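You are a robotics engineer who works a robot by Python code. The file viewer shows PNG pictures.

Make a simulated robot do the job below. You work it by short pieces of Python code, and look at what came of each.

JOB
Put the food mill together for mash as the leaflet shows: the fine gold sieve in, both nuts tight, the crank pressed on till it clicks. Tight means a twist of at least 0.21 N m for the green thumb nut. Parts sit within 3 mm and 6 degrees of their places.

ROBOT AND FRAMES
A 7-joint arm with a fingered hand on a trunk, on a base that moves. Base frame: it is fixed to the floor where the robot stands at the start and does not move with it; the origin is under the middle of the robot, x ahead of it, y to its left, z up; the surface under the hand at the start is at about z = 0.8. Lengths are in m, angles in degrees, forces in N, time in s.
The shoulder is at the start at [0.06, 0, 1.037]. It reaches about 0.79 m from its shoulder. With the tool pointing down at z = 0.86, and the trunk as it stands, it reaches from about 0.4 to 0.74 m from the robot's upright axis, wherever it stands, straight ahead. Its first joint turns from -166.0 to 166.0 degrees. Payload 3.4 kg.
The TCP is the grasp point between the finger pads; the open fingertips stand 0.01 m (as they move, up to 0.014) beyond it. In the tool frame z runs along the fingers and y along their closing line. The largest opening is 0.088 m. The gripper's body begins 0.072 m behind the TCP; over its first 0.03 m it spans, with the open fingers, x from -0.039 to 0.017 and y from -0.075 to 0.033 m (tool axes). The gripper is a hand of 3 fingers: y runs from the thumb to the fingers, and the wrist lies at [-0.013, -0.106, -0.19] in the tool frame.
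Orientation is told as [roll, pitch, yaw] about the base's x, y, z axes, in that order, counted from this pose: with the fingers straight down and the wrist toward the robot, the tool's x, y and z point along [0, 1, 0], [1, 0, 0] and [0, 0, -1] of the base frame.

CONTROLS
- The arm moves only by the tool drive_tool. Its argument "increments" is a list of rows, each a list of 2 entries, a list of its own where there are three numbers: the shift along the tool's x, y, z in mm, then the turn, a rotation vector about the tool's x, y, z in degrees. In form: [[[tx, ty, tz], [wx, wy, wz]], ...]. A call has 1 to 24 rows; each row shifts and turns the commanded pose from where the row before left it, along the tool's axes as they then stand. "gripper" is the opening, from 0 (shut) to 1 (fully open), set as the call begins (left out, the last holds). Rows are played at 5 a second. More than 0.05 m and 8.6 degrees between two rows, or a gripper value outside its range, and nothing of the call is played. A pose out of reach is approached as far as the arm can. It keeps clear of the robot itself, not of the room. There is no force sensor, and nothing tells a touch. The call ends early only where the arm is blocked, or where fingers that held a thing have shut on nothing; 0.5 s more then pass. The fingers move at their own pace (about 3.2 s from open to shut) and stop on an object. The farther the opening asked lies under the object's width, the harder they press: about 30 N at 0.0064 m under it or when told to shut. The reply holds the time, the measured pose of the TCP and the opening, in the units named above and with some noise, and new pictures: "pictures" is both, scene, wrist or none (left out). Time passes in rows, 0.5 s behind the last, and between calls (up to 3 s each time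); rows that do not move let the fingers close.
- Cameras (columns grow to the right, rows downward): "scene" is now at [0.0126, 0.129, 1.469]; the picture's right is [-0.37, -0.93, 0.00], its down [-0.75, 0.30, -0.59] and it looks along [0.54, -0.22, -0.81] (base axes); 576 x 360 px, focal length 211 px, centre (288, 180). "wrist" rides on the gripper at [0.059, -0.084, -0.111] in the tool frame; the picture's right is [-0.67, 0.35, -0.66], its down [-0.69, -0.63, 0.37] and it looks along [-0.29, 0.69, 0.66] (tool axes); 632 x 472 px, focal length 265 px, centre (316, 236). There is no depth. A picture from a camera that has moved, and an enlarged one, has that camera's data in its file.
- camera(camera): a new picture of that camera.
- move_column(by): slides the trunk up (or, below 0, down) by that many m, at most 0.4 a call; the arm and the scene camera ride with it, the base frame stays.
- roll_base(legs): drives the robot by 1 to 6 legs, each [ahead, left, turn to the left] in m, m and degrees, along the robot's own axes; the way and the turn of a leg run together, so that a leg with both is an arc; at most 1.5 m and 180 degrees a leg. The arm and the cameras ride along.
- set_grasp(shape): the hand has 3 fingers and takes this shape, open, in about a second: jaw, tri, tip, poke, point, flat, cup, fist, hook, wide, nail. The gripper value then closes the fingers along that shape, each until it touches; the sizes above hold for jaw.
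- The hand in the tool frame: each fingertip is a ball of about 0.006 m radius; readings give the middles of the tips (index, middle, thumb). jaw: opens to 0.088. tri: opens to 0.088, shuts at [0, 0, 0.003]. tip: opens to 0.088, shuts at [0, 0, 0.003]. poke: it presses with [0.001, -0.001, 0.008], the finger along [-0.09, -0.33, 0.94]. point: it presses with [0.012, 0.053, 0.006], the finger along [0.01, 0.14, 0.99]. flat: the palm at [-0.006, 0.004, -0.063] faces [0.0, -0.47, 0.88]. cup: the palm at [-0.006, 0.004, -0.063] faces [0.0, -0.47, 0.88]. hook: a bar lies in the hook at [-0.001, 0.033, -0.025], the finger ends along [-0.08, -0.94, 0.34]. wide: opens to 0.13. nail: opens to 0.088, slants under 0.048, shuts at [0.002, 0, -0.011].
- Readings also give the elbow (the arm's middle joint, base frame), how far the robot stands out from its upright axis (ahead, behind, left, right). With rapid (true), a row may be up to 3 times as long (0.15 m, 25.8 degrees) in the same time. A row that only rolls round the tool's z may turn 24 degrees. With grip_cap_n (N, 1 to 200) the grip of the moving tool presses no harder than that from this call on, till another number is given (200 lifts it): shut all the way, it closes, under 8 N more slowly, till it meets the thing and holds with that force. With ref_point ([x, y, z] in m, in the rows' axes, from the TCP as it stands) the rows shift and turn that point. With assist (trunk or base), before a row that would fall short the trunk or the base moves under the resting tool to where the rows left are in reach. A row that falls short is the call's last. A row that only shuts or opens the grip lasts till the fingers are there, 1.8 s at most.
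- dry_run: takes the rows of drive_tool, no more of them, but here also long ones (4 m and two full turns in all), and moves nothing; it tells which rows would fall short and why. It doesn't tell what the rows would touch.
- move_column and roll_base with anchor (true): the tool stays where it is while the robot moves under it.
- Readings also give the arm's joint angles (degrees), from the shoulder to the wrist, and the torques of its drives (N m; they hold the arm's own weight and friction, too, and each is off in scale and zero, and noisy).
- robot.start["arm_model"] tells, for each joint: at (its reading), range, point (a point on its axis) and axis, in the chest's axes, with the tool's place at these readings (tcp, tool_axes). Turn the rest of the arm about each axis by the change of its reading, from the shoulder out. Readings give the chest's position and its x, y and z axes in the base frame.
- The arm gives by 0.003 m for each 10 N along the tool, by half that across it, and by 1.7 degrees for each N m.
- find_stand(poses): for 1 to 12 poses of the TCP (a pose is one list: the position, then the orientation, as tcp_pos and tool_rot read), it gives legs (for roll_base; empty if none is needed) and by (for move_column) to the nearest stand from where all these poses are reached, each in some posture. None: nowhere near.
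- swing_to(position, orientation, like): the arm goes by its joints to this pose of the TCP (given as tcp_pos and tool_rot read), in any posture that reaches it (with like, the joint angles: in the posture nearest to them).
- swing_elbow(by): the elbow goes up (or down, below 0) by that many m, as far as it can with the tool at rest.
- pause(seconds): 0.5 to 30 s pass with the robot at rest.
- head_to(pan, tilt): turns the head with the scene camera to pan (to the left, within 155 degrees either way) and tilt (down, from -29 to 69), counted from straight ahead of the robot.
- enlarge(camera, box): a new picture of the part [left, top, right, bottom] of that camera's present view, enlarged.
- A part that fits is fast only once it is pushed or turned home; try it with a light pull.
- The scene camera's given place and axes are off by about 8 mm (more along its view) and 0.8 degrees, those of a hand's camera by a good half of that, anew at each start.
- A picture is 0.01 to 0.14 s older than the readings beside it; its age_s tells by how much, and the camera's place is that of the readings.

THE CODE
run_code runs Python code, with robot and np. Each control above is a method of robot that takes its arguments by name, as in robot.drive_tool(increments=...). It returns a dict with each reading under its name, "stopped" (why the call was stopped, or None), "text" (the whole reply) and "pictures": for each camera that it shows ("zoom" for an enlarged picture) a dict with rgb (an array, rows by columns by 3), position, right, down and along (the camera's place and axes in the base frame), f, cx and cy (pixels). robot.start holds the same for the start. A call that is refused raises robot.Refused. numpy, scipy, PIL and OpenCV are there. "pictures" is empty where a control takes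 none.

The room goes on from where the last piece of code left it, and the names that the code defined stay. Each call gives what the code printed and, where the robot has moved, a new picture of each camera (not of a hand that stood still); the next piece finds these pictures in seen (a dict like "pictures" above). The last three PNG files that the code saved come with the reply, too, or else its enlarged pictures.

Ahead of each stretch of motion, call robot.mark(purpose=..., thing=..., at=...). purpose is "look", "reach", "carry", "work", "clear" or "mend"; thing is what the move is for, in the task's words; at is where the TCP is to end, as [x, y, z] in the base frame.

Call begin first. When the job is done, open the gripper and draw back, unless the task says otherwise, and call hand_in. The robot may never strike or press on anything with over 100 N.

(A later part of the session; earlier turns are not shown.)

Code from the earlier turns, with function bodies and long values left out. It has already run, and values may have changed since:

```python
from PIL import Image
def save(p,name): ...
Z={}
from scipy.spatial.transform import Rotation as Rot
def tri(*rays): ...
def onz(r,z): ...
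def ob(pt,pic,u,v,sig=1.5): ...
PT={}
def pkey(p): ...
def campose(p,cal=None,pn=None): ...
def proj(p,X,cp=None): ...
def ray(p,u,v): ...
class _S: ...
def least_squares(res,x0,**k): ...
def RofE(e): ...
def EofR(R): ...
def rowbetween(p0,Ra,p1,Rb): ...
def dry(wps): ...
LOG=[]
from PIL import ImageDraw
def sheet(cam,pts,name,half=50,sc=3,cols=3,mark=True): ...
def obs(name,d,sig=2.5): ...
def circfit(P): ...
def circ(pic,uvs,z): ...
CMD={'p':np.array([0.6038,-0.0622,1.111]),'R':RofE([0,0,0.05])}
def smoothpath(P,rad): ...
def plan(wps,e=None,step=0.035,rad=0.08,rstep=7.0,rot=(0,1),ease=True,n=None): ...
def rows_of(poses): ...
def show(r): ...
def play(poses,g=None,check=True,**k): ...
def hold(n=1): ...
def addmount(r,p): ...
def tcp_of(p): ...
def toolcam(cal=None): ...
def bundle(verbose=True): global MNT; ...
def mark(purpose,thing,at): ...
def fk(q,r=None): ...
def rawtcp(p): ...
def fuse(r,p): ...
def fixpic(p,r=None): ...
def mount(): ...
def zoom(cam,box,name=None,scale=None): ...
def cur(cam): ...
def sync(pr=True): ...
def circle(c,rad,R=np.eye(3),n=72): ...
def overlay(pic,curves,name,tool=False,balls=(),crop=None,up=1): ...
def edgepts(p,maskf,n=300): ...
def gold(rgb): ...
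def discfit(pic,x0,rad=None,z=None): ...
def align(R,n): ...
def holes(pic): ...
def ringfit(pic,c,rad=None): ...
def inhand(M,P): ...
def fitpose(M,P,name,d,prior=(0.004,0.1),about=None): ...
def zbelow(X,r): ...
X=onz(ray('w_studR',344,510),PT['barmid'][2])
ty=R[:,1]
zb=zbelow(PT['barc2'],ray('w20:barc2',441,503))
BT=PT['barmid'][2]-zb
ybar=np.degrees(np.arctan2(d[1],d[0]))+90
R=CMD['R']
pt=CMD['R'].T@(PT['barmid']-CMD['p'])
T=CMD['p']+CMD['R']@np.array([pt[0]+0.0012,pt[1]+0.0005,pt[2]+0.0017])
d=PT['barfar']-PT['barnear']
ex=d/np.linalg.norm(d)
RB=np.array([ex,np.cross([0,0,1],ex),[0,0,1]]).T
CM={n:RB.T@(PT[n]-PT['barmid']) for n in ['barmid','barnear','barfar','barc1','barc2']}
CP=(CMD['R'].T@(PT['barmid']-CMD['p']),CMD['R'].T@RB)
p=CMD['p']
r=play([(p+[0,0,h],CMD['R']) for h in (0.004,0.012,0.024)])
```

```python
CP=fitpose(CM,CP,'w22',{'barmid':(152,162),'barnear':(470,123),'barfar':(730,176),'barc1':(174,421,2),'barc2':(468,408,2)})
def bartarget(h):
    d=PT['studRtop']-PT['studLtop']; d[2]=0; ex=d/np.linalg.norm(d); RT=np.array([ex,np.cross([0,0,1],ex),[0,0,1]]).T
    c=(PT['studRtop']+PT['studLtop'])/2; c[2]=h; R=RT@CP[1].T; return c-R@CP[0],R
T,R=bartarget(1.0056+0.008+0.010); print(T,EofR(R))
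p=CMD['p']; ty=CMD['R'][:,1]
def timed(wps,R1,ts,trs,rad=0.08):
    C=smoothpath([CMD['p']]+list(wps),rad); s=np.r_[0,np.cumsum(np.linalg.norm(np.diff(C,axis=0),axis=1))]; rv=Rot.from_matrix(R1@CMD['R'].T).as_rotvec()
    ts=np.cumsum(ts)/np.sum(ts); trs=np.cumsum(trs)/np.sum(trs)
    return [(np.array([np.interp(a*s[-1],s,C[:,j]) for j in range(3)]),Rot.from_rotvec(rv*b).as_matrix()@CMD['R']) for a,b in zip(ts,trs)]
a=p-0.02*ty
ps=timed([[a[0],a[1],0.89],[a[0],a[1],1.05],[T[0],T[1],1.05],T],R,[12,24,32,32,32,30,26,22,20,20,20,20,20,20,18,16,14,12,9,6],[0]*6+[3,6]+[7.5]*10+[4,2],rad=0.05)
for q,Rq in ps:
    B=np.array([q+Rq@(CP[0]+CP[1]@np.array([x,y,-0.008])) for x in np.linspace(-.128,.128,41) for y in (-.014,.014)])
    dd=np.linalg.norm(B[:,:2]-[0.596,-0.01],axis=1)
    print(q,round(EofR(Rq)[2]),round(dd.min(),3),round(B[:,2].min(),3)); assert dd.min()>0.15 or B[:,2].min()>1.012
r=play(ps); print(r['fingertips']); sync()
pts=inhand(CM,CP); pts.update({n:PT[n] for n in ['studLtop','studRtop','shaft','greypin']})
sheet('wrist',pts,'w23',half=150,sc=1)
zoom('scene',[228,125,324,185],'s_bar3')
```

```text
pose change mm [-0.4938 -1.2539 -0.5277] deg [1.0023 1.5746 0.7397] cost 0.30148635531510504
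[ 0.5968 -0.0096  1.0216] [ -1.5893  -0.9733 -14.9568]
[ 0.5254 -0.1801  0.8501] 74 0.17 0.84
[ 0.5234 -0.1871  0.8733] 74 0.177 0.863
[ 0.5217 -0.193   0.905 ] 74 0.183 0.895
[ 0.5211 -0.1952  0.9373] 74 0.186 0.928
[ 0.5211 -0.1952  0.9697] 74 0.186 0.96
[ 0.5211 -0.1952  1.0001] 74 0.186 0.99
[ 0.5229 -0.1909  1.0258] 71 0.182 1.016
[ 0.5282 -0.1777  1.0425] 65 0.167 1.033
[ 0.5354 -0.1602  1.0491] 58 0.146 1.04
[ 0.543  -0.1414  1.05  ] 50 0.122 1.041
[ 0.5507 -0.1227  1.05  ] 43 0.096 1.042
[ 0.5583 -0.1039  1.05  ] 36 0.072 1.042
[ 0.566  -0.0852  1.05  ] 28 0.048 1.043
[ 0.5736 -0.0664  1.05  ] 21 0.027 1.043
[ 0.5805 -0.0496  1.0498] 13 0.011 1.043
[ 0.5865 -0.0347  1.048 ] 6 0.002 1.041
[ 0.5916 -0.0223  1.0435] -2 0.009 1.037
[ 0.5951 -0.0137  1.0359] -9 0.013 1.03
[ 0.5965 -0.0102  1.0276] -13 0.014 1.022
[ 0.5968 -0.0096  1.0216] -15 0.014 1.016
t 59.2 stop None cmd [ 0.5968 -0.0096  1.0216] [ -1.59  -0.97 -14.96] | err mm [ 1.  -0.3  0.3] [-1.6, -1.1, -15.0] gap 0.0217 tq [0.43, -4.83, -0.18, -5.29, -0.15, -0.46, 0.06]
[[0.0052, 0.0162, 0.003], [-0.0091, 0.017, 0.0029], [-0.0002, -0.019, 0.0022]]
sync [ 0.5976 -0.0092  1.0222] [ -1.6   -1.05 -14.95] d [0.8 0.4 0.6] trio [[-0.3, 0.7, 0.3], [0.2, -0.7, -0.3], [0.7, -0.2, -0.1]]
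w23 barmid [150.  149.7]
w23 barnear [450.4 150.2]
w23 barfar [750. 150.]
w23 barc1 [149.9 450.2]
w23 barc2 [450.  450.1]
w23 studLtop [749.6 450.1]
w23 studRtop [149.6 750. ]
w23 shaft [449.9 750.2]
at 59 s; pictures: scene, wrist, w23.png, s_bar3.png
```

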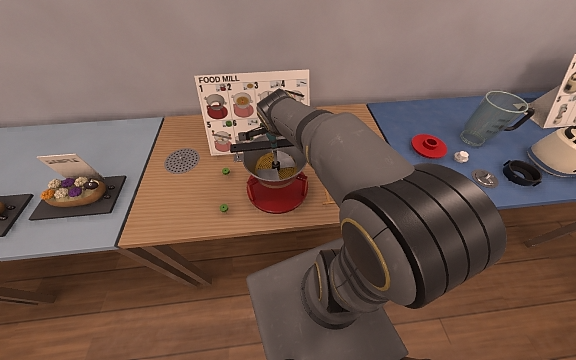

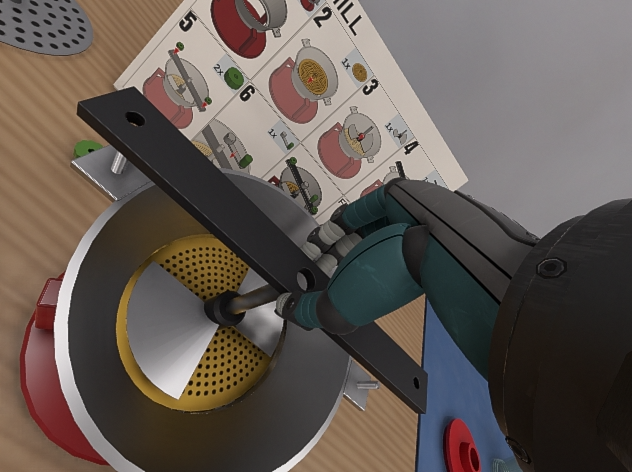

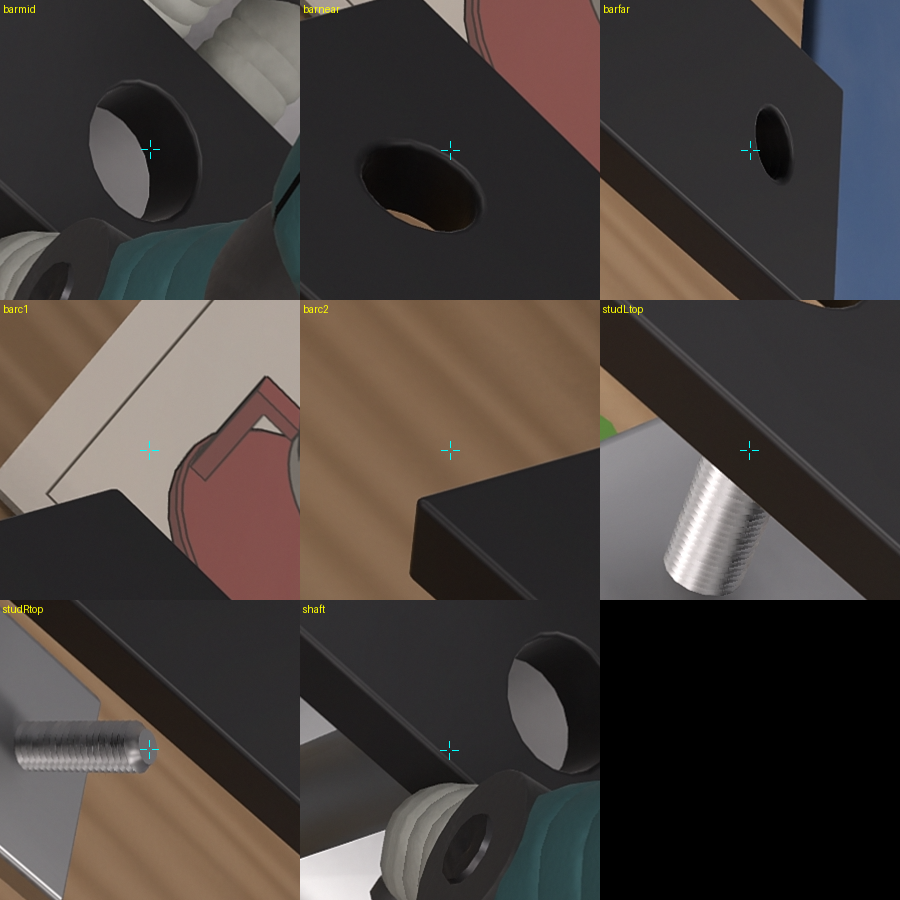

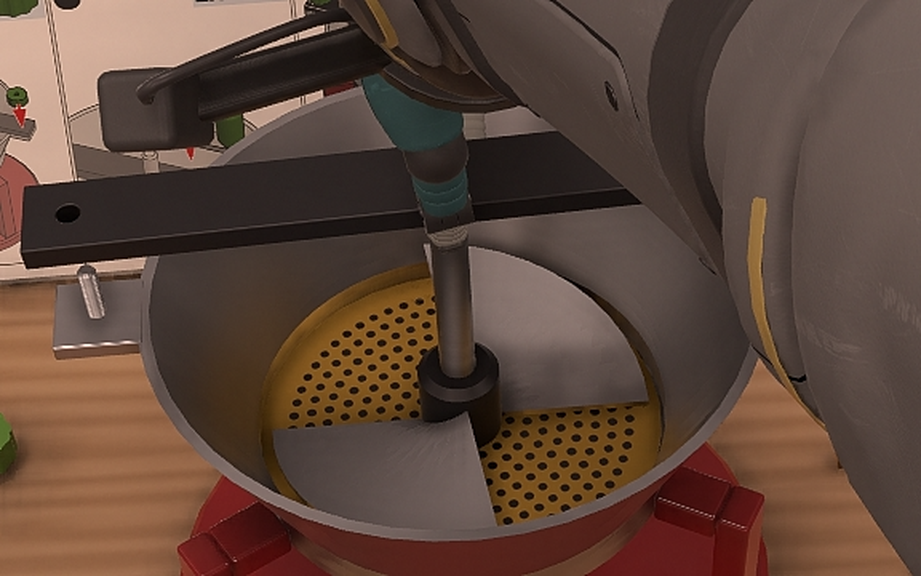

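```python
obs('w23',{'studRtop':(148,747)},1.2); ob('leafBLi','w23:barc1',47,494,1.2)
bundle([]); sync()
CP=fitpose(CM,CP,'w23',{'barmid':(146,151),'barnear':(421,186),'barfar':(774,143),'barc1':(118,488,2),'barc2':(419,499,2)})
def barrep():
    H=inhand(CM,CP)
    for a,b in [('barnear','studLtop'),('barmid','shaft'),('barfar','studRtop')]: print(a,np.round((H[a]-PT[b])*1e3,1))
    return H
H=barrep(); print('scene check',(onz(ray('s_bar3',68,212),H['barnear'][2])-H['barnear'])*1e3)
T,R=bartarget(1.0056+0.008+0.002)
r=play(plan([T],R,step=0.005,rstep=1.5)); sync()
pts=inhand(CM,CP); pts.update({n:PT[n] for n in ['leafBLi','studRtop','tabLcorner']})
sheet('wrist',pts,'w24',half=150,sc=1)
```

```text
sync [ 0.5973 -0.0091  1.0225] [ -1.59  -1.05 -14.94] d [-0.3  0.2  0.3] trio [[0.0, 0.5, -0.1], [0.5, -0.8, -0.6], [1.0, -0.4, -0.4]]
pose change mm [ 0.1357 -0.3603  0.2403] deg [-0.4119 -1.7097 -0.5572] cost 0.4936342989430508
barnear [-0.7  0.9 25.1]
barmid [-0.2  0.5 18.5]
barfar [ 1.5  0.7 31.9]
scene check [ 1.0121 -0.5656  0.    ]
t 60.0 stop None cmd [ 0.5971 -0.0099  1.0138] [  0.13  -0.57 -15.52] | err mm [-0.1 -0.5  0.4] [0.0, -0.5, -15.4] gap 0.0217 tq [0.03, -4.12, -0.66, -5.24, 0.01, -0.54, -0.02]
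sync [ 0.5964 -0.0107  1.0142] [ -0.   -0.4 -15.5] d [-0.7 -0.8  0.4] trio [[-1.4, -0.2, 1.2], [0.6, 0.3, -0.0], [1.2, -0.3, -1.0]]
w24 barmid [149.6 149.7]
w24 barnear [449.9 150.5]
w24 barfar [750.2 149.7]
w24 barc1 [150.  449.9]
w24 barc2 [450.1 450. ]
w24 leafBLi [749.7 449.9]
w24 studRtop [150.4 750.3]
w24 tabLcorner [449.8 750. ]
at 60 s; pictures: scene, wrist, w24.png
```

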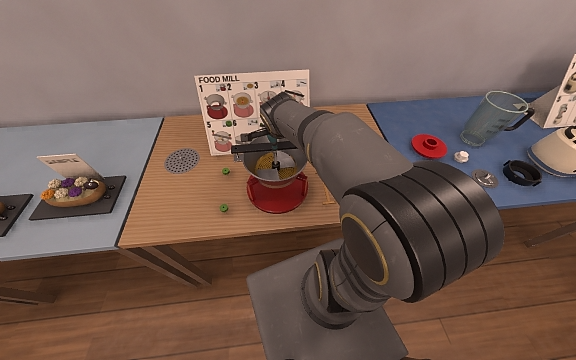

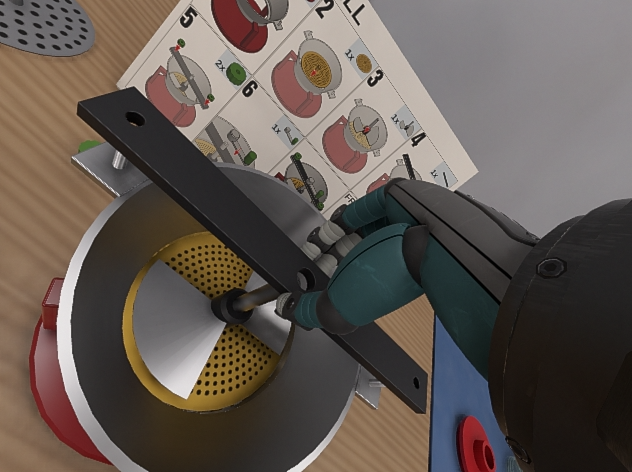

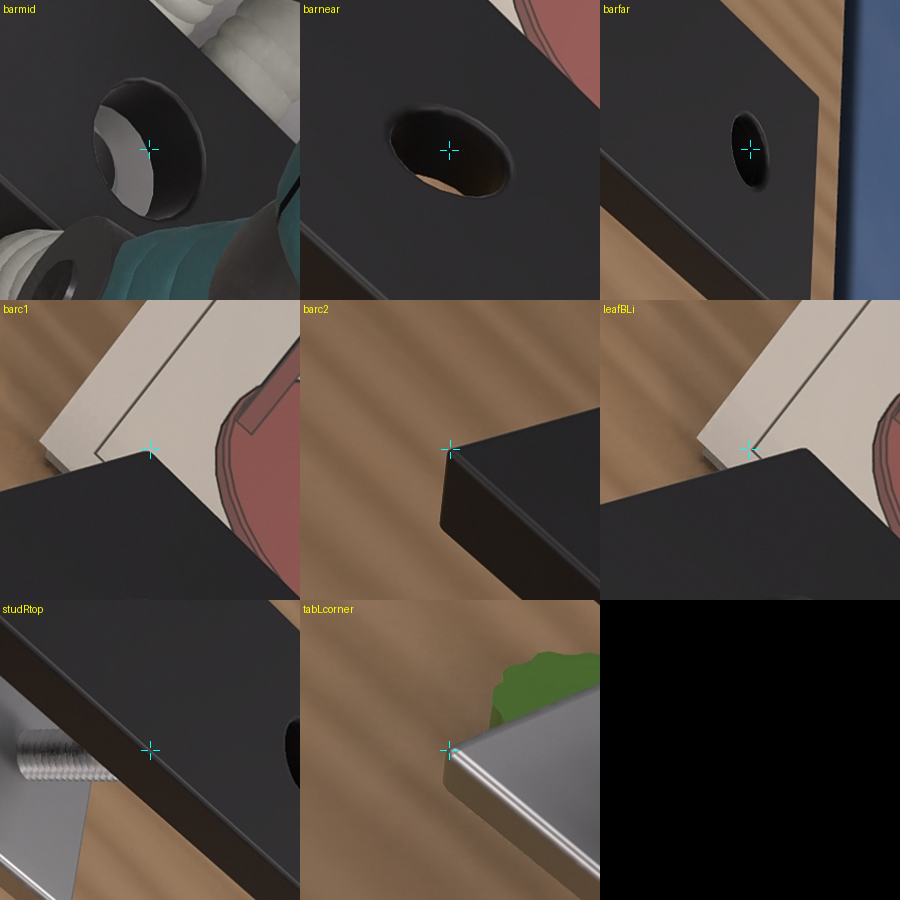

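```python
obs('w24',{'leafBLi':(752,450),'tabLcorner':(451,749,3)},1.2); bundle([]); sync(); barrep()
T,R=bartarget(0.9975); R=CMD['R']
ps=[(np.array([T[0],T[1],z]),R) for z in np.linspace(CMD['p'][2]-0.001,T[2],7)]
r=play(ps); sync(); barrep()
pts=inhand(CM,CP); pts.update({n:PT[n] for n in ['tabLcorner']})
sheet('wrist',pts,'w25',half=150,sc=1)
```

```text
sync [ 0.5963 -0.0106  1.0141] [  0.    -0.39 -15.49] d [-0.1  0.1 -0.1] trio [[-1.3, -0.3, 1.3], [0.7, 0.2, 0.1], [1.3, -0.4, -0.9]]
barnear [-0.7 -0.9 19.9]
barmid [-1.1 -1.  10.1]
barfar [-0.5 -0.6 20.4]
t 61.9 stop None cmd [ 0.5971 -0.0099  0.9957] [  0.    -0.39 -15.49] | err mm [-0.2  0.6 -1.9] [0.0, -0.5, -15.4] gap 0.0217 tq [0.41, -4.33, -0.11, -5.13, -0.13, -0.53, 0.05]
sync [ 0.597  -0.009   0.9941] [  0.    -0.36 -15.42] d [-0.1  0.9 -1.7] trio [[-0.1, 0.4, 0.3], [-0.1, -0.3, -0.3], [1.3, -0.5, 0.0]]
barnear [-0.1  0.8 -0.2]
barmid [-0.5  0.6 -9.9]
barfar [0.3 1.  0.4]
w25 barmid [149.6 149.6]
w25 barnear [450.  149.5]
w25 barfar [750.1 149.6]
w25 barc1 [150.2 449.9]
w25 barc2 [450.2 450. ]
w25 tabLcorner [749.8 450.4]
at 62 s; pictures: scene, wrist, w25.png
```

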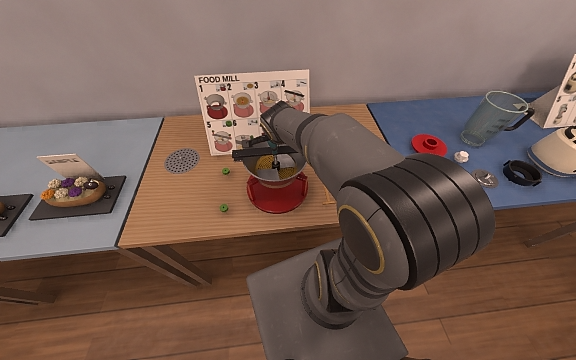

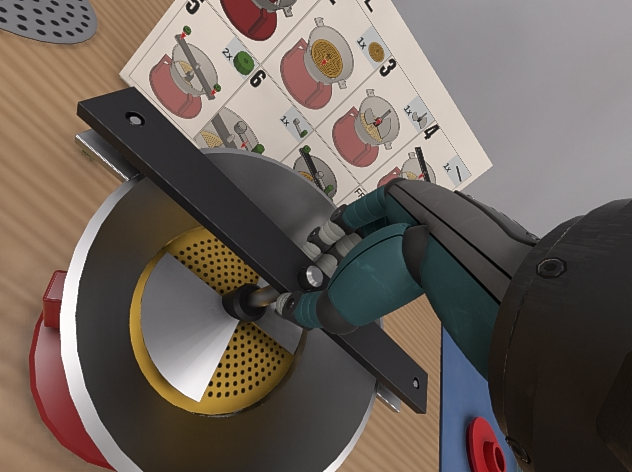

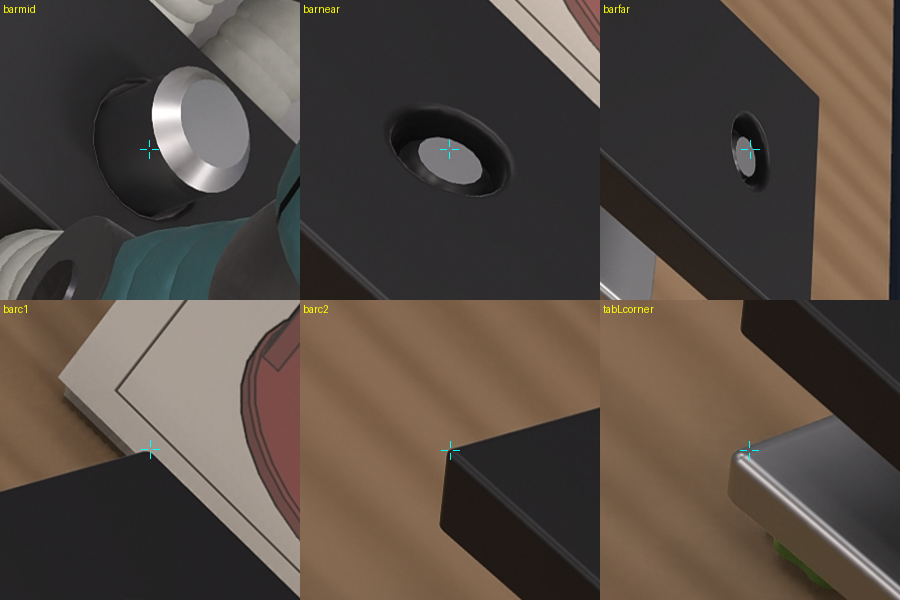

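```python
p=CMD['p']; R=CMD['R']
r=play([(p+[0,-0.0003,-h],R) for h in (0.004,0.008,0.011,0.0128)]); sync(); barrep()
pts=inhand(CM,CP); pts.update({n:PT[n] for n in ['tabLcorner']})
sheet('wrist',pts,'w26',half=150,sc=1)
p=CMD['p']; mark('clear','cross bar',p+[0,0,0.055])
r=play(hold(3)+plan([p+[0,0,0.055]],[0,0,-12],step=0.025,rot=(0.3,1)),g=0.5); sync()
PT['barL']=np.r_[PT['studLtop'][:2],0.9832]; PT['barR']=np.r_[PT['studRtop'][:2],0.9832]
sheet('wrist',['shaft','studLtop','studRtop','tabLcorner','tabRcorner','leafBLi'],'w27',half=150,sc=1)
zoom('scene',[228,125,324,185],'s_bar4')
```

```text
t 63.0 stop None cmd [ 0.597  -0.0093  0.9813] [  0.    -0.36 -15.42] | err mm [-0.  -1.4  2.3] [0.1, -0.5, -15.5] gap 0.0217 tq [0.36, -3.92, 0.06, -5.19, -0.1, -0.46, 0.05]
sync [ 0.5967 -0.0096  0.9828] [  0.05  -0.43 -15.5 ] d [-0.3 -0.3  1.5] trio [[-0.5, 1.2, -0.6], [0.3, -1.1, 0.8], [1.5, -0.6, -1.4]]
barnear [ -0.3   0.1 -11.4]
barmid [ -0.8  -0.1 -21.2]
barfar [ -0.2   0.4 -11. ]
w26 barmid [149.6 149.6]
w26 barnear [450.  149.5]
w26 barfar [750.1 149.6]
w26 barc1 [150.2 449.9]
w26 barc2 [450.2 450. ]
w26 tabLcorner [749.6 449.5]
t 66.1 stop None cmd [ 0.5967 -0.0096  1.0378] [  0.   0. -12.] | err mm [-0.3 -0.3 -1.5] [0.0, -0.1, -11.9] gap 0.043 tq [0.05, -4.57, -0.43, -5.45, 0.01, -0.42, -0.03]
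sync [ 0.5961 -0.0095  1.0365] [ -0.03  -0.05 -11.9 ] d [-0.6  0.2 -1.3] trio [[-0.3, 0.0, 0.4], [0.3, -0.4, -0.2], [1.1, -0.0, -0.9]]
w27 shaft [149.6 149.8]
w27 studLtop [450.  150.2]
w27 studRtop [749.9 150.1]
w27 tabLcorner [150.5 450.5]
w27 tabRcorner [450.3 450. ]
w27 leafBLi [750.  449.7]
at 66 s; pictures: scene, wrist, w26.png, w27.png, s_bar4.png
```

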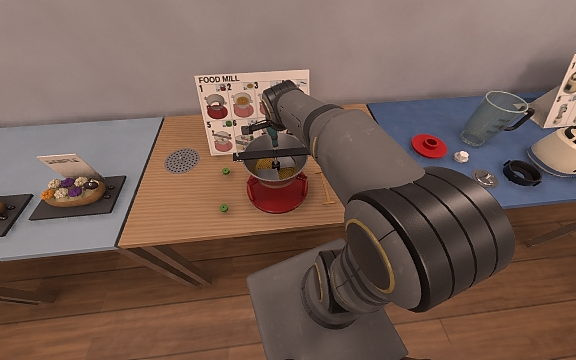

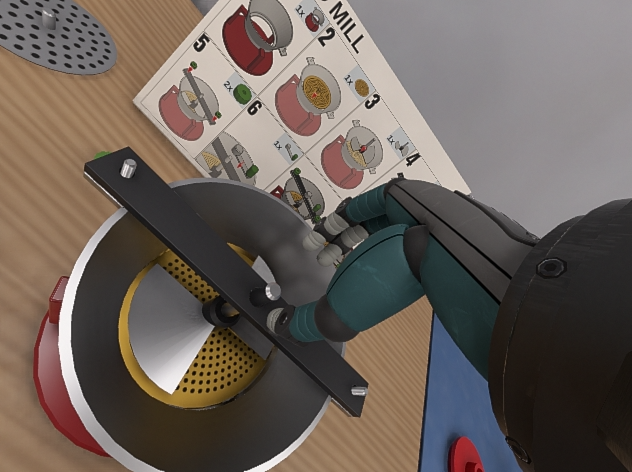

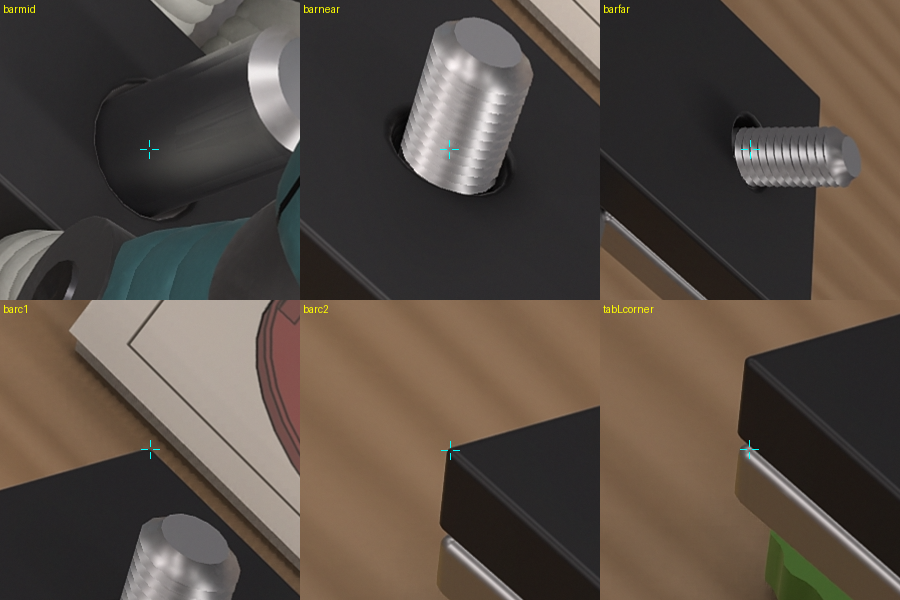

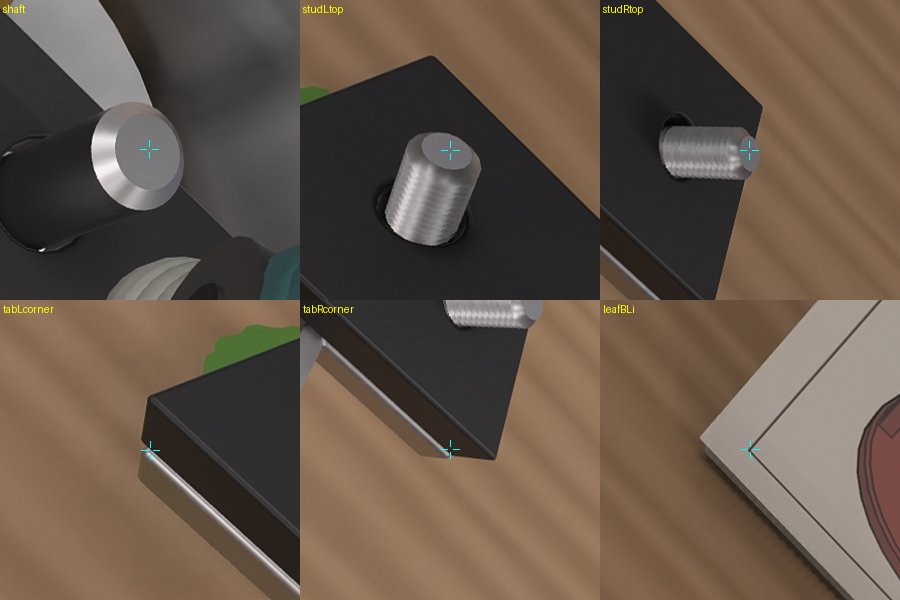

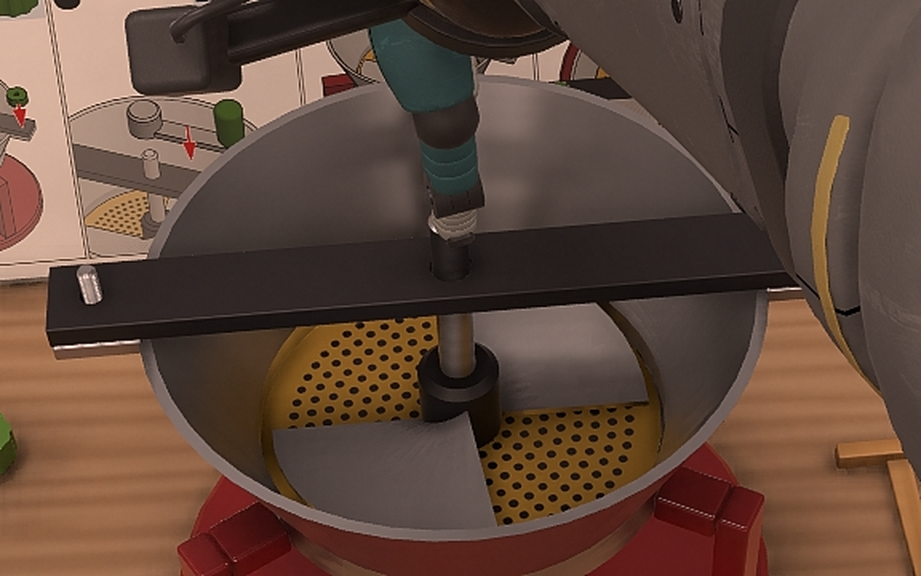

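```python
obs('w27',{'shaft':(147,151),'studLtop':(447,151),'studRtop':(750,153),'leafBLi':(750,450)},1.2)
bundle(['nutA','nutB','shaft','studLtop','studRtop']); sync()
for st in ['studLtop','studRtop']:
    q=PT[st]+[0,0,0.008]
    for sg in (1,-1):
        t=dry([(q,[0,0,sg*a]) for a in range(0,200,10)])['text']; print(st,sg,t[:120])
R=RofE([0,0,15]); T=PT['nutA']-R@np.array([-0.001,-0.0005,-0.0027])
mark('reach','green thumb nut',T)
r=play(plan([[T[0]-0.005,T[1]+0.005,1.04],T+[0,0,0.022]],R,step=0.036,rad=0.09,rot=(0,0.8))); sync()
sheet('wrist',['nutA','nutB','greypin'],'w28',half=150,sc=1)
```

```text
cost 32.7 228
{'scene': array([-0.0029, -0.0001,  0.0136,  0.0051, -0.0046, -0.004 ]), 'wrist': array([ 0.0018,  0.0031, -0.006 , -0.0029,  0.004 , -0.0038])} [0.001  0.0011 0.0009 0.0014 0.0013 0.001  0.0004 0.0004 0.0006 0.0011
 0.001  0.0008]
nutA [0.5728 0.1952 0.8169] [0.0005 0.0004 0.0008]
nutB [0.732  0.1551 0.8169] [0.0005 0.0004 0.0007]
shaft [ 0.5966 -0.0099  1.0053] [0.0006 0.0005 0.001 ]
studLtop [0.6262 0.0997 0.9958] [0.0005 0.0004 0.0007]
studRtop [ 0.5656 -0.12    0.9958] [0.0004 0.0004 0.0007]
sync [ 0.5964 -0.0096  1.0364] [ -0.02  -0.05 -11.89] d [ 0.3 -0.1 -0.1] trio [[-0.6, 0.1, 0.5], [0.0, -0.3, -0.1], [0.8, 0.1, -0.8]]
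studLtop 1 would fall short: row 17, 18, 19, 20 (row 17: joint 6 at its end (1 is at the shoulder); short by 0.001 m and 4.0 degree
studLtop -1 would fall short: row 15, 16, 17, 18, 19, 20 (row 15: joint 6 at its end (1 is at the shoulder); short by 0.001 m and 9.
studRtop 1 would fall short: row 19, 20 (row 19: joint 6, 7 at its end (1 is at the shoulder); short by 0.003 m and 6.0 degrees; an
studRtop -1 every row is in reach
fingertips at the last pose, as now bent (base frame): [[0.538, -0.121, 1.0], [0.541, -0.107, 1.0]
t 69.4 stop None cmd [0.573  0.1963 0.8362] [ 0.  0. 15.] | err mm [2.1 0.4 1.3] [-0.1, 0.2, 14.7] gap 0.0432 tq [0.3, -7.07, 0.9, -3.6, -0.14, 0.24, 0.04]
sync [0.5746 0.1968 0.8379] [-0.09  0.21 14.73] d [1.6 0.5 1.8] trio [[-0.5, 0.2, 0.6], [0.5, -0.1, -0.4], [0.2, -0.9, -1.1]]
w28 nutA [150.4 150.2]
w28 nutB [449.7 150.2]
w28 greypin [750.4 150.1]
at 69 s; pictures: scene, wrist, w28.png
```

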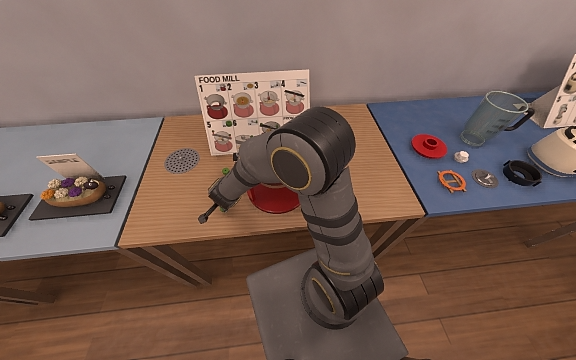

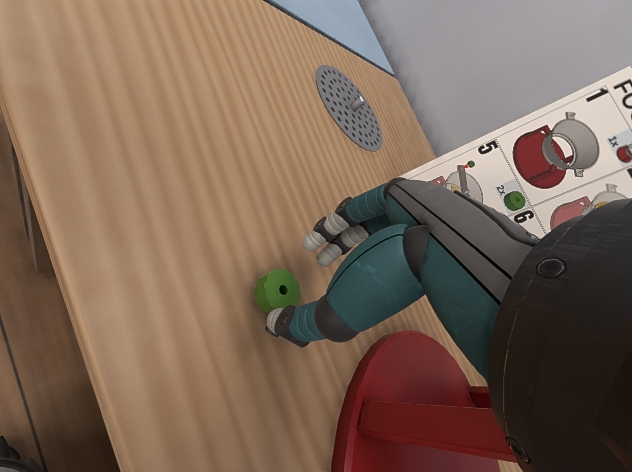

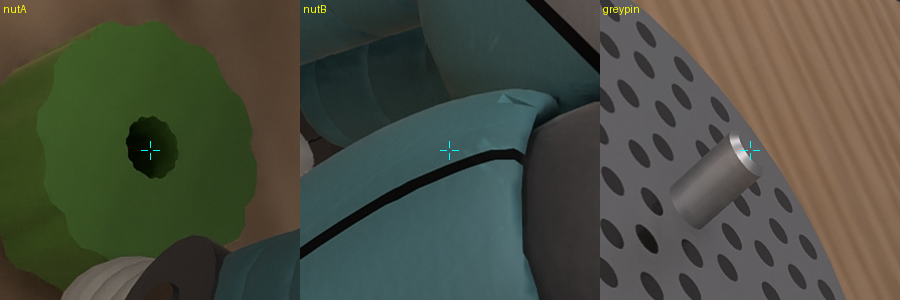

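```python
obs('w28',{'nutA':(152,148),'greypin':(746,152,2)},1.2); bundle(['nutA']); sync()
from scipy.ndimage import map_coordinates, gaussian_filter
def zoomat(cam,X,name=None,k=6):
    c=cur(cam); H,W=c['rgb'].shape[:2]; u,v=proj(c,X); bw,bh=int(W/k),int(H/k)
    l=int(np.clip(u-bw/2,0,W-bw)); t=int(np.clip(v-bh/2,0,H-bh)); p=zoom(cam,[l,t,l+bw,t+bh],None)
    if name: Z[name]=p
    return p
p=zoomat('wrist',PT['nutA'],'w_nut0')
def sample(p,X,cp=None,img=None):
    uv=(proj(p,X,cp)+.5)/p['sc']-.5; img=p['rgb'].astype(float) if img is None else img
    return np.stack([map_coordinates(img[...,c],[uv[...,1],uv[...,0]],order=1,mode='nearest') for c in range(3)],-1)
g=np.linspace(-.018,.018,600); X=PT['nutA']+np.stack([*np.meshgrid(g,-g),np.zeros((600,600))],-1)
Image.fromarray(np.clip(sample(p,X)*1.6,0,255).astype(np.uint8)).save('a.png')
th=np.radians(np.arange(0,360,1.)); rr=np.linspace(.0115,.0155,161)
X=PT['nutA']+np.stack([np.outer(np.cos(th),rr),np.outer(np.sin(th),rr),np.zeros((360,161))],-1)
I=gaussian_filter(sample(p,X),(0,2,0)); G=np.linalg.norm(np.gradient(I,axis=1),axis=2); prof=rr[G.argmax(1)]
print(np.round(prof[list(range(300,360,2))+list(range(0,60,2))]*1e3,2))
N=PT['nutA']
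overlay('w_nut0',[circle(N,0.0137),circle(N-[0,0,0.011],0.0137),circle(N-[0,0,0.012],0.0137),circle(N,0.0031)],'b',crop=(150,120,650,560),up=2)
q=Z['w20:nutA']['raw']; q['sc']=3; u,v=proj(q,N)
overlay(q,[circle(N,0.0137),circle(N-[0,0,0.012],0.0137),circle(N-[0,0,0.016],0.008)],'c',crop=(int(u-300),int(v-180),int(u+180),int(v+330)))
```

```text
cost 34.0 232
{'scene': array([-0.0029,  0.    ,  0.0136,  0.0054, -0.0046, -0.0039]), 'wrist': array([ 0.0017,  0.0031, -0.0061, -0.0027,  0.0047, -0.0036])} [0.001  0.0011 0.0008 0.0014 0.0012 0.0009 0.0004 0.0004 0.0006 0.0011
 0.0009 0.0008]
nutA [0.5729 0.1951 0.8169] [0.0005 0.0004 0.0007]
sync [0.5743 0.1967 0.8382] [-0.09  0.19 14.72] d [-0.3 -0.1  0.3] trio [[-0.2, 0.3, 0.4], [0.8, -0.0, -0.7], [0.5, -0.8, -1.3]]
[13.75 13.95 13.98 14.05 14.   14.05 14.02 14.02 14.05 13.95 13.7  13.55
 13.4  13.35 13.58 13.82 14.12 14.12 14.05 14.1  14.12 14.1  14.1  14.12
 14.02 13.8  13.58 13.35 13.3  13.32 13.32 13.38 13.55 13.72 14.   14.18
 14.12 14.2  14.2  14.   13.77 13.55 13.38 13.35 13.32 13.35 13.32 13.6
 13.8  13.95 14.18 14.12 14.12 14.12 13.98 13.72 13.52 13.38 13.3  13.3 ]
at 69 s; pictures: a.png, b.png, c.png
```

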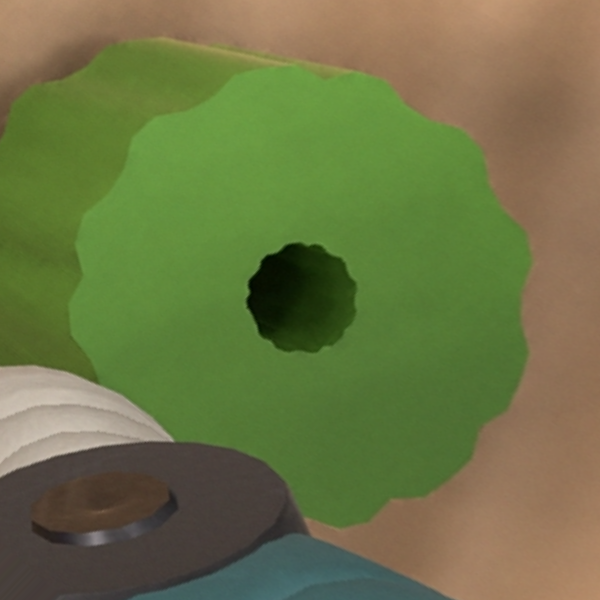

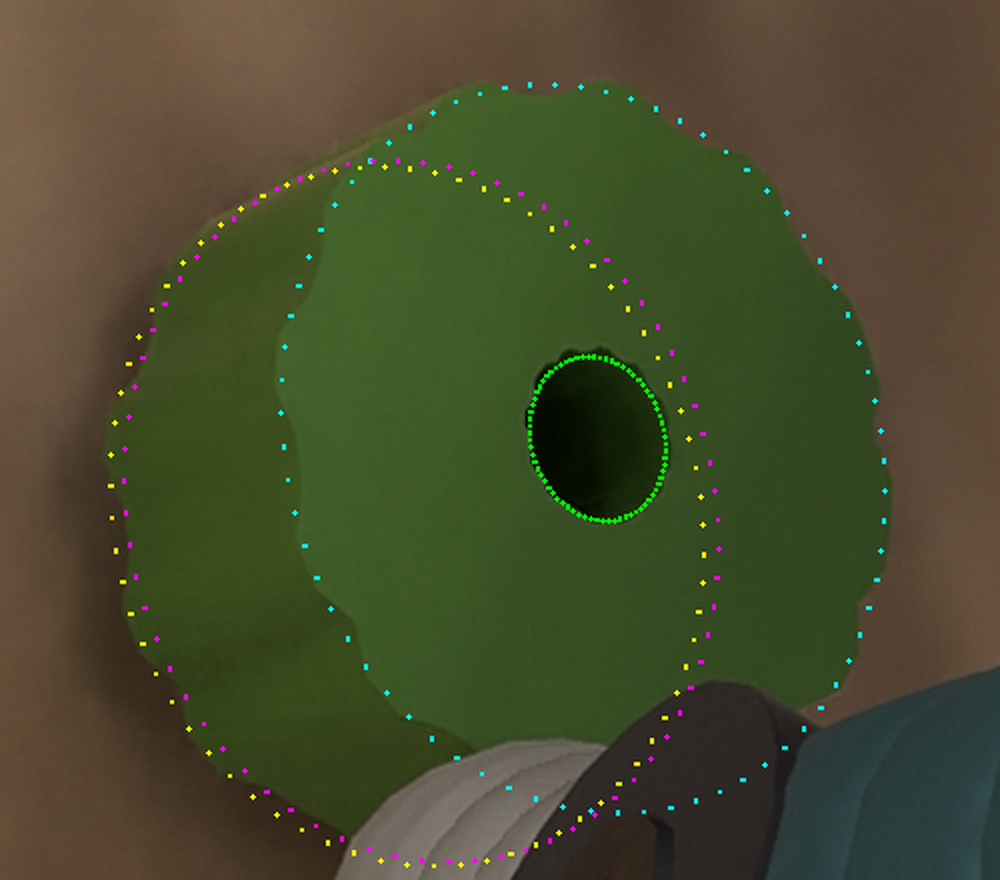

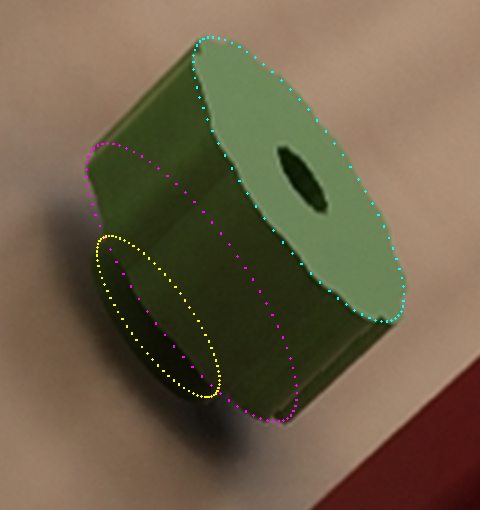

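```python
def edgefit(p,c,n,rings,cp,colour,tilt_sig=0.1,widths=(0.002,0.0012,0.0008),zfix=None,name=None):
    # c centre of top face, n unit axis pointing up out of that face; rings: (radius, depth below top, weight, near side only)
    img=gaussian_filter(p['rgb'].astype(float),(1,1,0)); a=np.cross(n,[1,0,0]); a/=np.linalg.norm(a); F=np.array([a,np.cross(n,a),n]).T
    x=np.zeros(5); th=np.radians(np.arange(0,360,2.)); U=np.c_[np.cos(th),np.sin(th),0*th]; o=cp[0]
    def un(x): return c+x[:3],F@Rot.from_rotvec([x[3],x[4],0]).as_matrix()
    for w in widths:
        cc,Fx=un(x); data=[]
        for rad,h,wt,near in rings:
            rr=np.linspace(rad-min(w,rad*.8),rad+w,61); Ux=U@Fx.T; X=cc-h*Fx[:,2]+Ux[:,None,:]*rr[None,:,None]
            I=sample(p,X,cp,img); G=np.linalg.norm(np.gradient(I,axis=1),axis=2)/(rr[1]-rr[0])*1e-3; k=G.argmax(1); i=np.arange(len(th)); E=X[i,k]
            ok=(k>2)&(k<58)&(G[i,k]>12)&colour(sample(p,E+Ux*(0.0005 if rad<0.005 else -0.0005),cp,img))
            if near: v=o-cc; v-=Fx[:,2]*(v@Fx[:,2]); ok&=Ux@v/np.linalg.norm(v)>0.3
            data.append((E[ok]-o,rad,h,wt))
        def res(x):
            cc,Fx=un(x); r=[]
            for D,rad,h,wt in data:
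                c1=cc-h*Fx[:,2]; X=o+D*(((c1-o)@Fx[:,2])/(D@Fx[:,2]))[:,None]; r.append((np.linalg.norm(X-c1,axis=1)-rad)/0.0003*wt)
            r.append(x[3:]/tilt_sig); r.append(x[:3]/0.01)
            if zfix is not None: r.append([(cc[2]-zfix)/1e-5])
            return np.concatenate(r)
        x=least_squares(res,x).x
    cc,Fx=un(x)
    if name:
        q=dict(p); q['sc']=2.5; u,v=proj(q,cc-0.005*Fx[:,2],cp); tool=np.allclose(cp[0],toolcam()[0])
        overlay(q,[circle(cc-h*Fx[:,2],rad,Fx) for rad,h,_,_ in rings],name,tool,crop=(int(u-450),int(v-450),int(u+450),int(v+450)))
    return cc,Fx[:,2],[len(d[0]) for d in data],round(float(np.sqrt(np.mean(res(x)**2))),2)
green=lambda I:(I[...,1]>1.15*I[...,0])&(I[...,1]>1.45*I[...,2])
NR=[(0.0137,0,1,False),(0.00325,0,1,False),(0.0137,0.012,1,True)]
print(edgefit(p,N,np.array([0,0,1.]),NR,campose(p),green),N)
def nutinhand(c=(-0.001,-0.0005,-0.003),n=(0,0,-1.),name='nut',rings=None,**k):
    p=zoomat('wrist',CMD['p']+CMD['R']@(np.array(c)+[0,0,0.004]),'w_'+name+str(len(LOG)))
    c,n,cnt,rms=edgefit(p,np.array(c,float),np.array(n,float),rings or NR,toolcam(),green,name=name,**k)
    print('nut in tool mm',np.round(c*1e3,2),'tilt',np.round(np.degrees(n[:2]),1),cnt,rms,'| world',CMD['p']+CMD['R']@c,np.round(np.degrees((CMD['R']@n)[:2]),1)); return c,n
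R=CMD['R']; T=PT['nutA']-R@np.array([-0.001,-0.0005,-0.003])
r=play(plan([T],R,step=0.012)); sync()
c,n=nutinhand(CMD['R'].T@(PT['nutA']-CMD['p']),name='nut0')
T=CMD['p']+CMD['R']@(c-np.array([-0.001,-0.0005,-0.003]))
assert np.linalg.norm(T-CMD['p'])<0.003
r=play([(T,CMD['R'])]*4,g=0.0,grip_cap_n=12); sync(); print(r['fingertips'])
c,n=nutinhand()
```

```text
(array([0.5732, 0.1951, 0.8167]), array([-0.0027,  0.0074,  1.    ]), [141, 180, 58], 0.83) [0.5729 0.1951 0.8169]
t 70.7 stop None cmd [0.5731 0.1962 0.8139] [-0.09  0.19 14.72] | err mm [ 1.3 -0.7 -0.7] [-0.1, 0.2, 14.7] gap 0.0432 tq [0.57, -7.41, 1.22, -3.22, -0.16, 0.33, 0.05]
sync [0.5738 0.1959 0.8129] [-0.08  0.19 14.7 ] d [ 0.7 -0.3 -1.1] trio [[-0.7, 0.4, -0.3], [0.6, -0.4, 0.3], [0.7, -0.3, -0.1]]
nut in tool mm [-0.96 -0.45 -2.51] tilt [ 0.4 -0.4] [174, 180, 58] 0.95 | world [0.5737 0.1948 0.8154] [-0.3  0.4]
t 72.7 stop None cmd [0.5739 0.1959 0.8124] [-0.08  0.19 14.7 ] | err mm [0.2 1.3 0.4] [-0.1, 0.1, 14.7] gap 0.0184 tq [0.14, -7.77, 0.94, -3.27, -0.08, 0.23, 0.01]
sync [0.5738 0.1965 0.8125] [-0.11  0.17 14.72] d [-0.1  0.6  0.1] trio [[-0.5, -0.5, -0.7], [0.3, 0.7, 0.3], [0.4, -1.0, -0.7]]
[[0.0065, 0.0149, 0.0045], [-0.0098, 0.0145, 0.0025], [-0.0007, -0.019, 0.0025]]
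nut in tool mm [-0.31 -0.84 -4.55] tilt [1.5 1.2] [115, 180, 36] 0.78 | world [0.5731 0.196  0.817 ] [1.  1.9]
at 73 s; pictures: scene, wrist, nut0.png, nut.png
```

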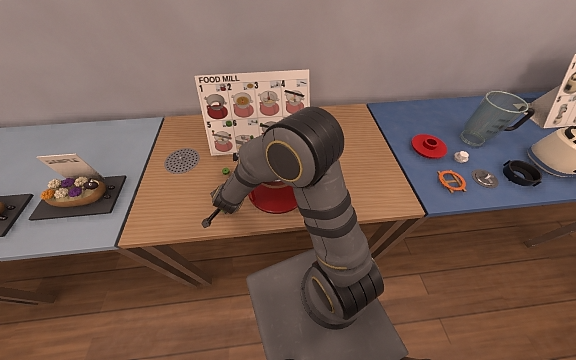

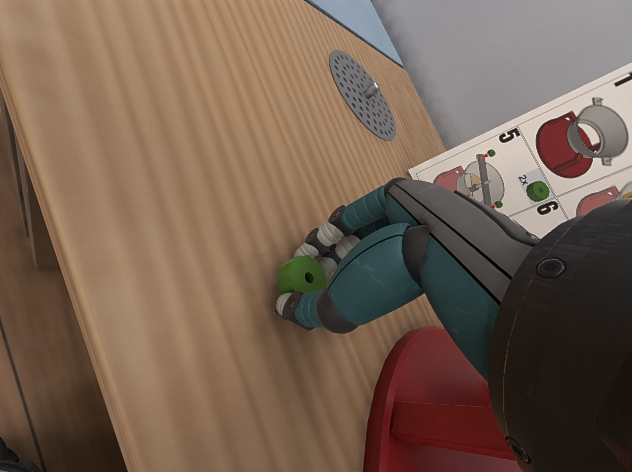

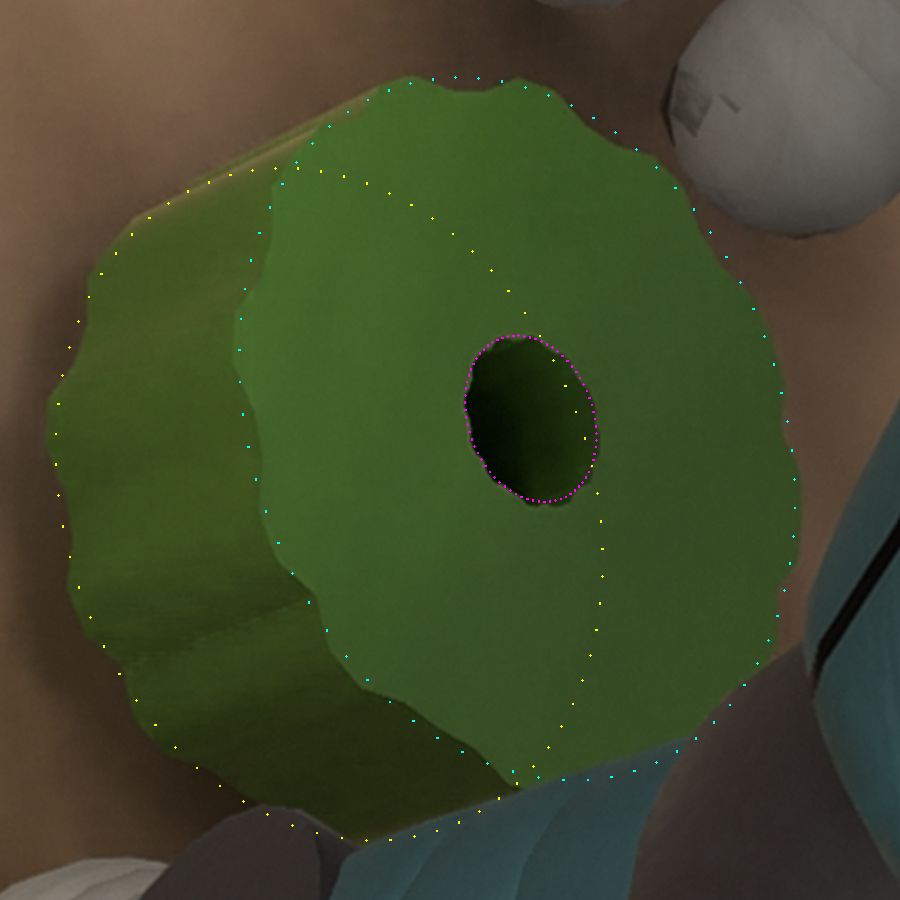

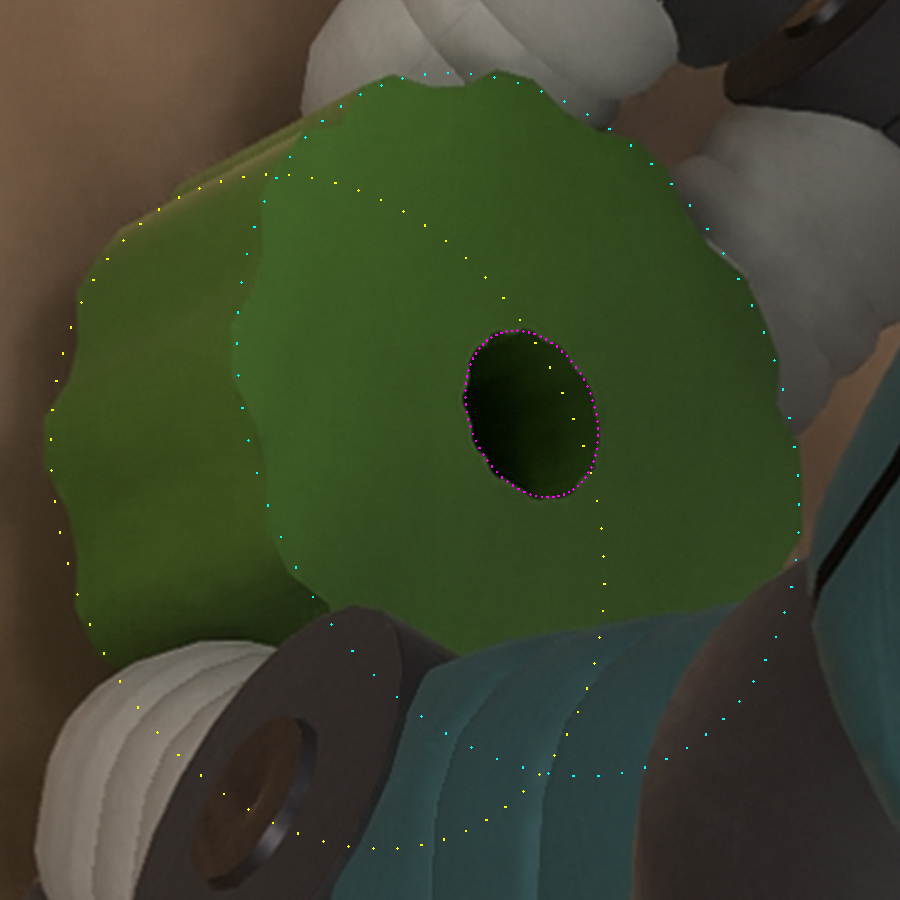

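```python
print([k for k in Z if k.startswith('w_nut')])
pa=Z['w_nut0']; pb=Z['w_nut0'+str(len(LOG)-1)]
TH=np.radians(np.arange(360.))
def profile(p,c,F,cp,r0=0.0137,w=0.0012):
    img=gaussian_filter(p['rgb'].astype(float),(.7,.7,0)); U=np.c_[np.cos(TH),np.sin(TH),0*TH]@F.T; rr=np.linspace(r0-w,r0+w,121)
    X=c+U[:,None,:]*rr[None,:,None]; I=gaussian_filter(sample(p,X,cp,img),(0,3,0)); G=np.linalg.norm(np.gradient(I,axis=1),axis=2); k=G.argmax(1); i=np.arange(360)
    ok=(k>8)&(k<112)&green(sample(p,X[i,k]-U*0.0005,cp,img))&(G[i,k]>0.25); return np.where(ok,rr[k],np.nan)
profs=[]
for p in (pa,pb):
    c,_,_,_=edgefit(p,PT['nutA'],np.array([0,0,1.]),NR,campose(p),green,tilt_sig=1e-4,zfix=PT['nutA'][2]); print(c)
    profs.append(profile(p,c,np.eye(3),campose(p)))
im=Image.new('RGB',(1080,400),'white'); d=ImageDraw.Draw(im)
for pr,col in zip([profs[0],profs[1],np.roll(profs[1],180)],['red','blue','green']):
    for i,v in enumerate(pr):
        if np.isfinite(v): d.ellipse([i*3-1,200-(v-.0137)*2e5-1,i*3+1,200-(v-.0137)*2e5+1],fill=col)
im.save('a.png')
```

```text
['w_nuts', 'w_nut0', 'w_nut031', 'w_nut32']
[0.5731 0.1952 0.8169]
[0.5723 0.1952 0.8169]
at 73 s; pictures: a.png
```

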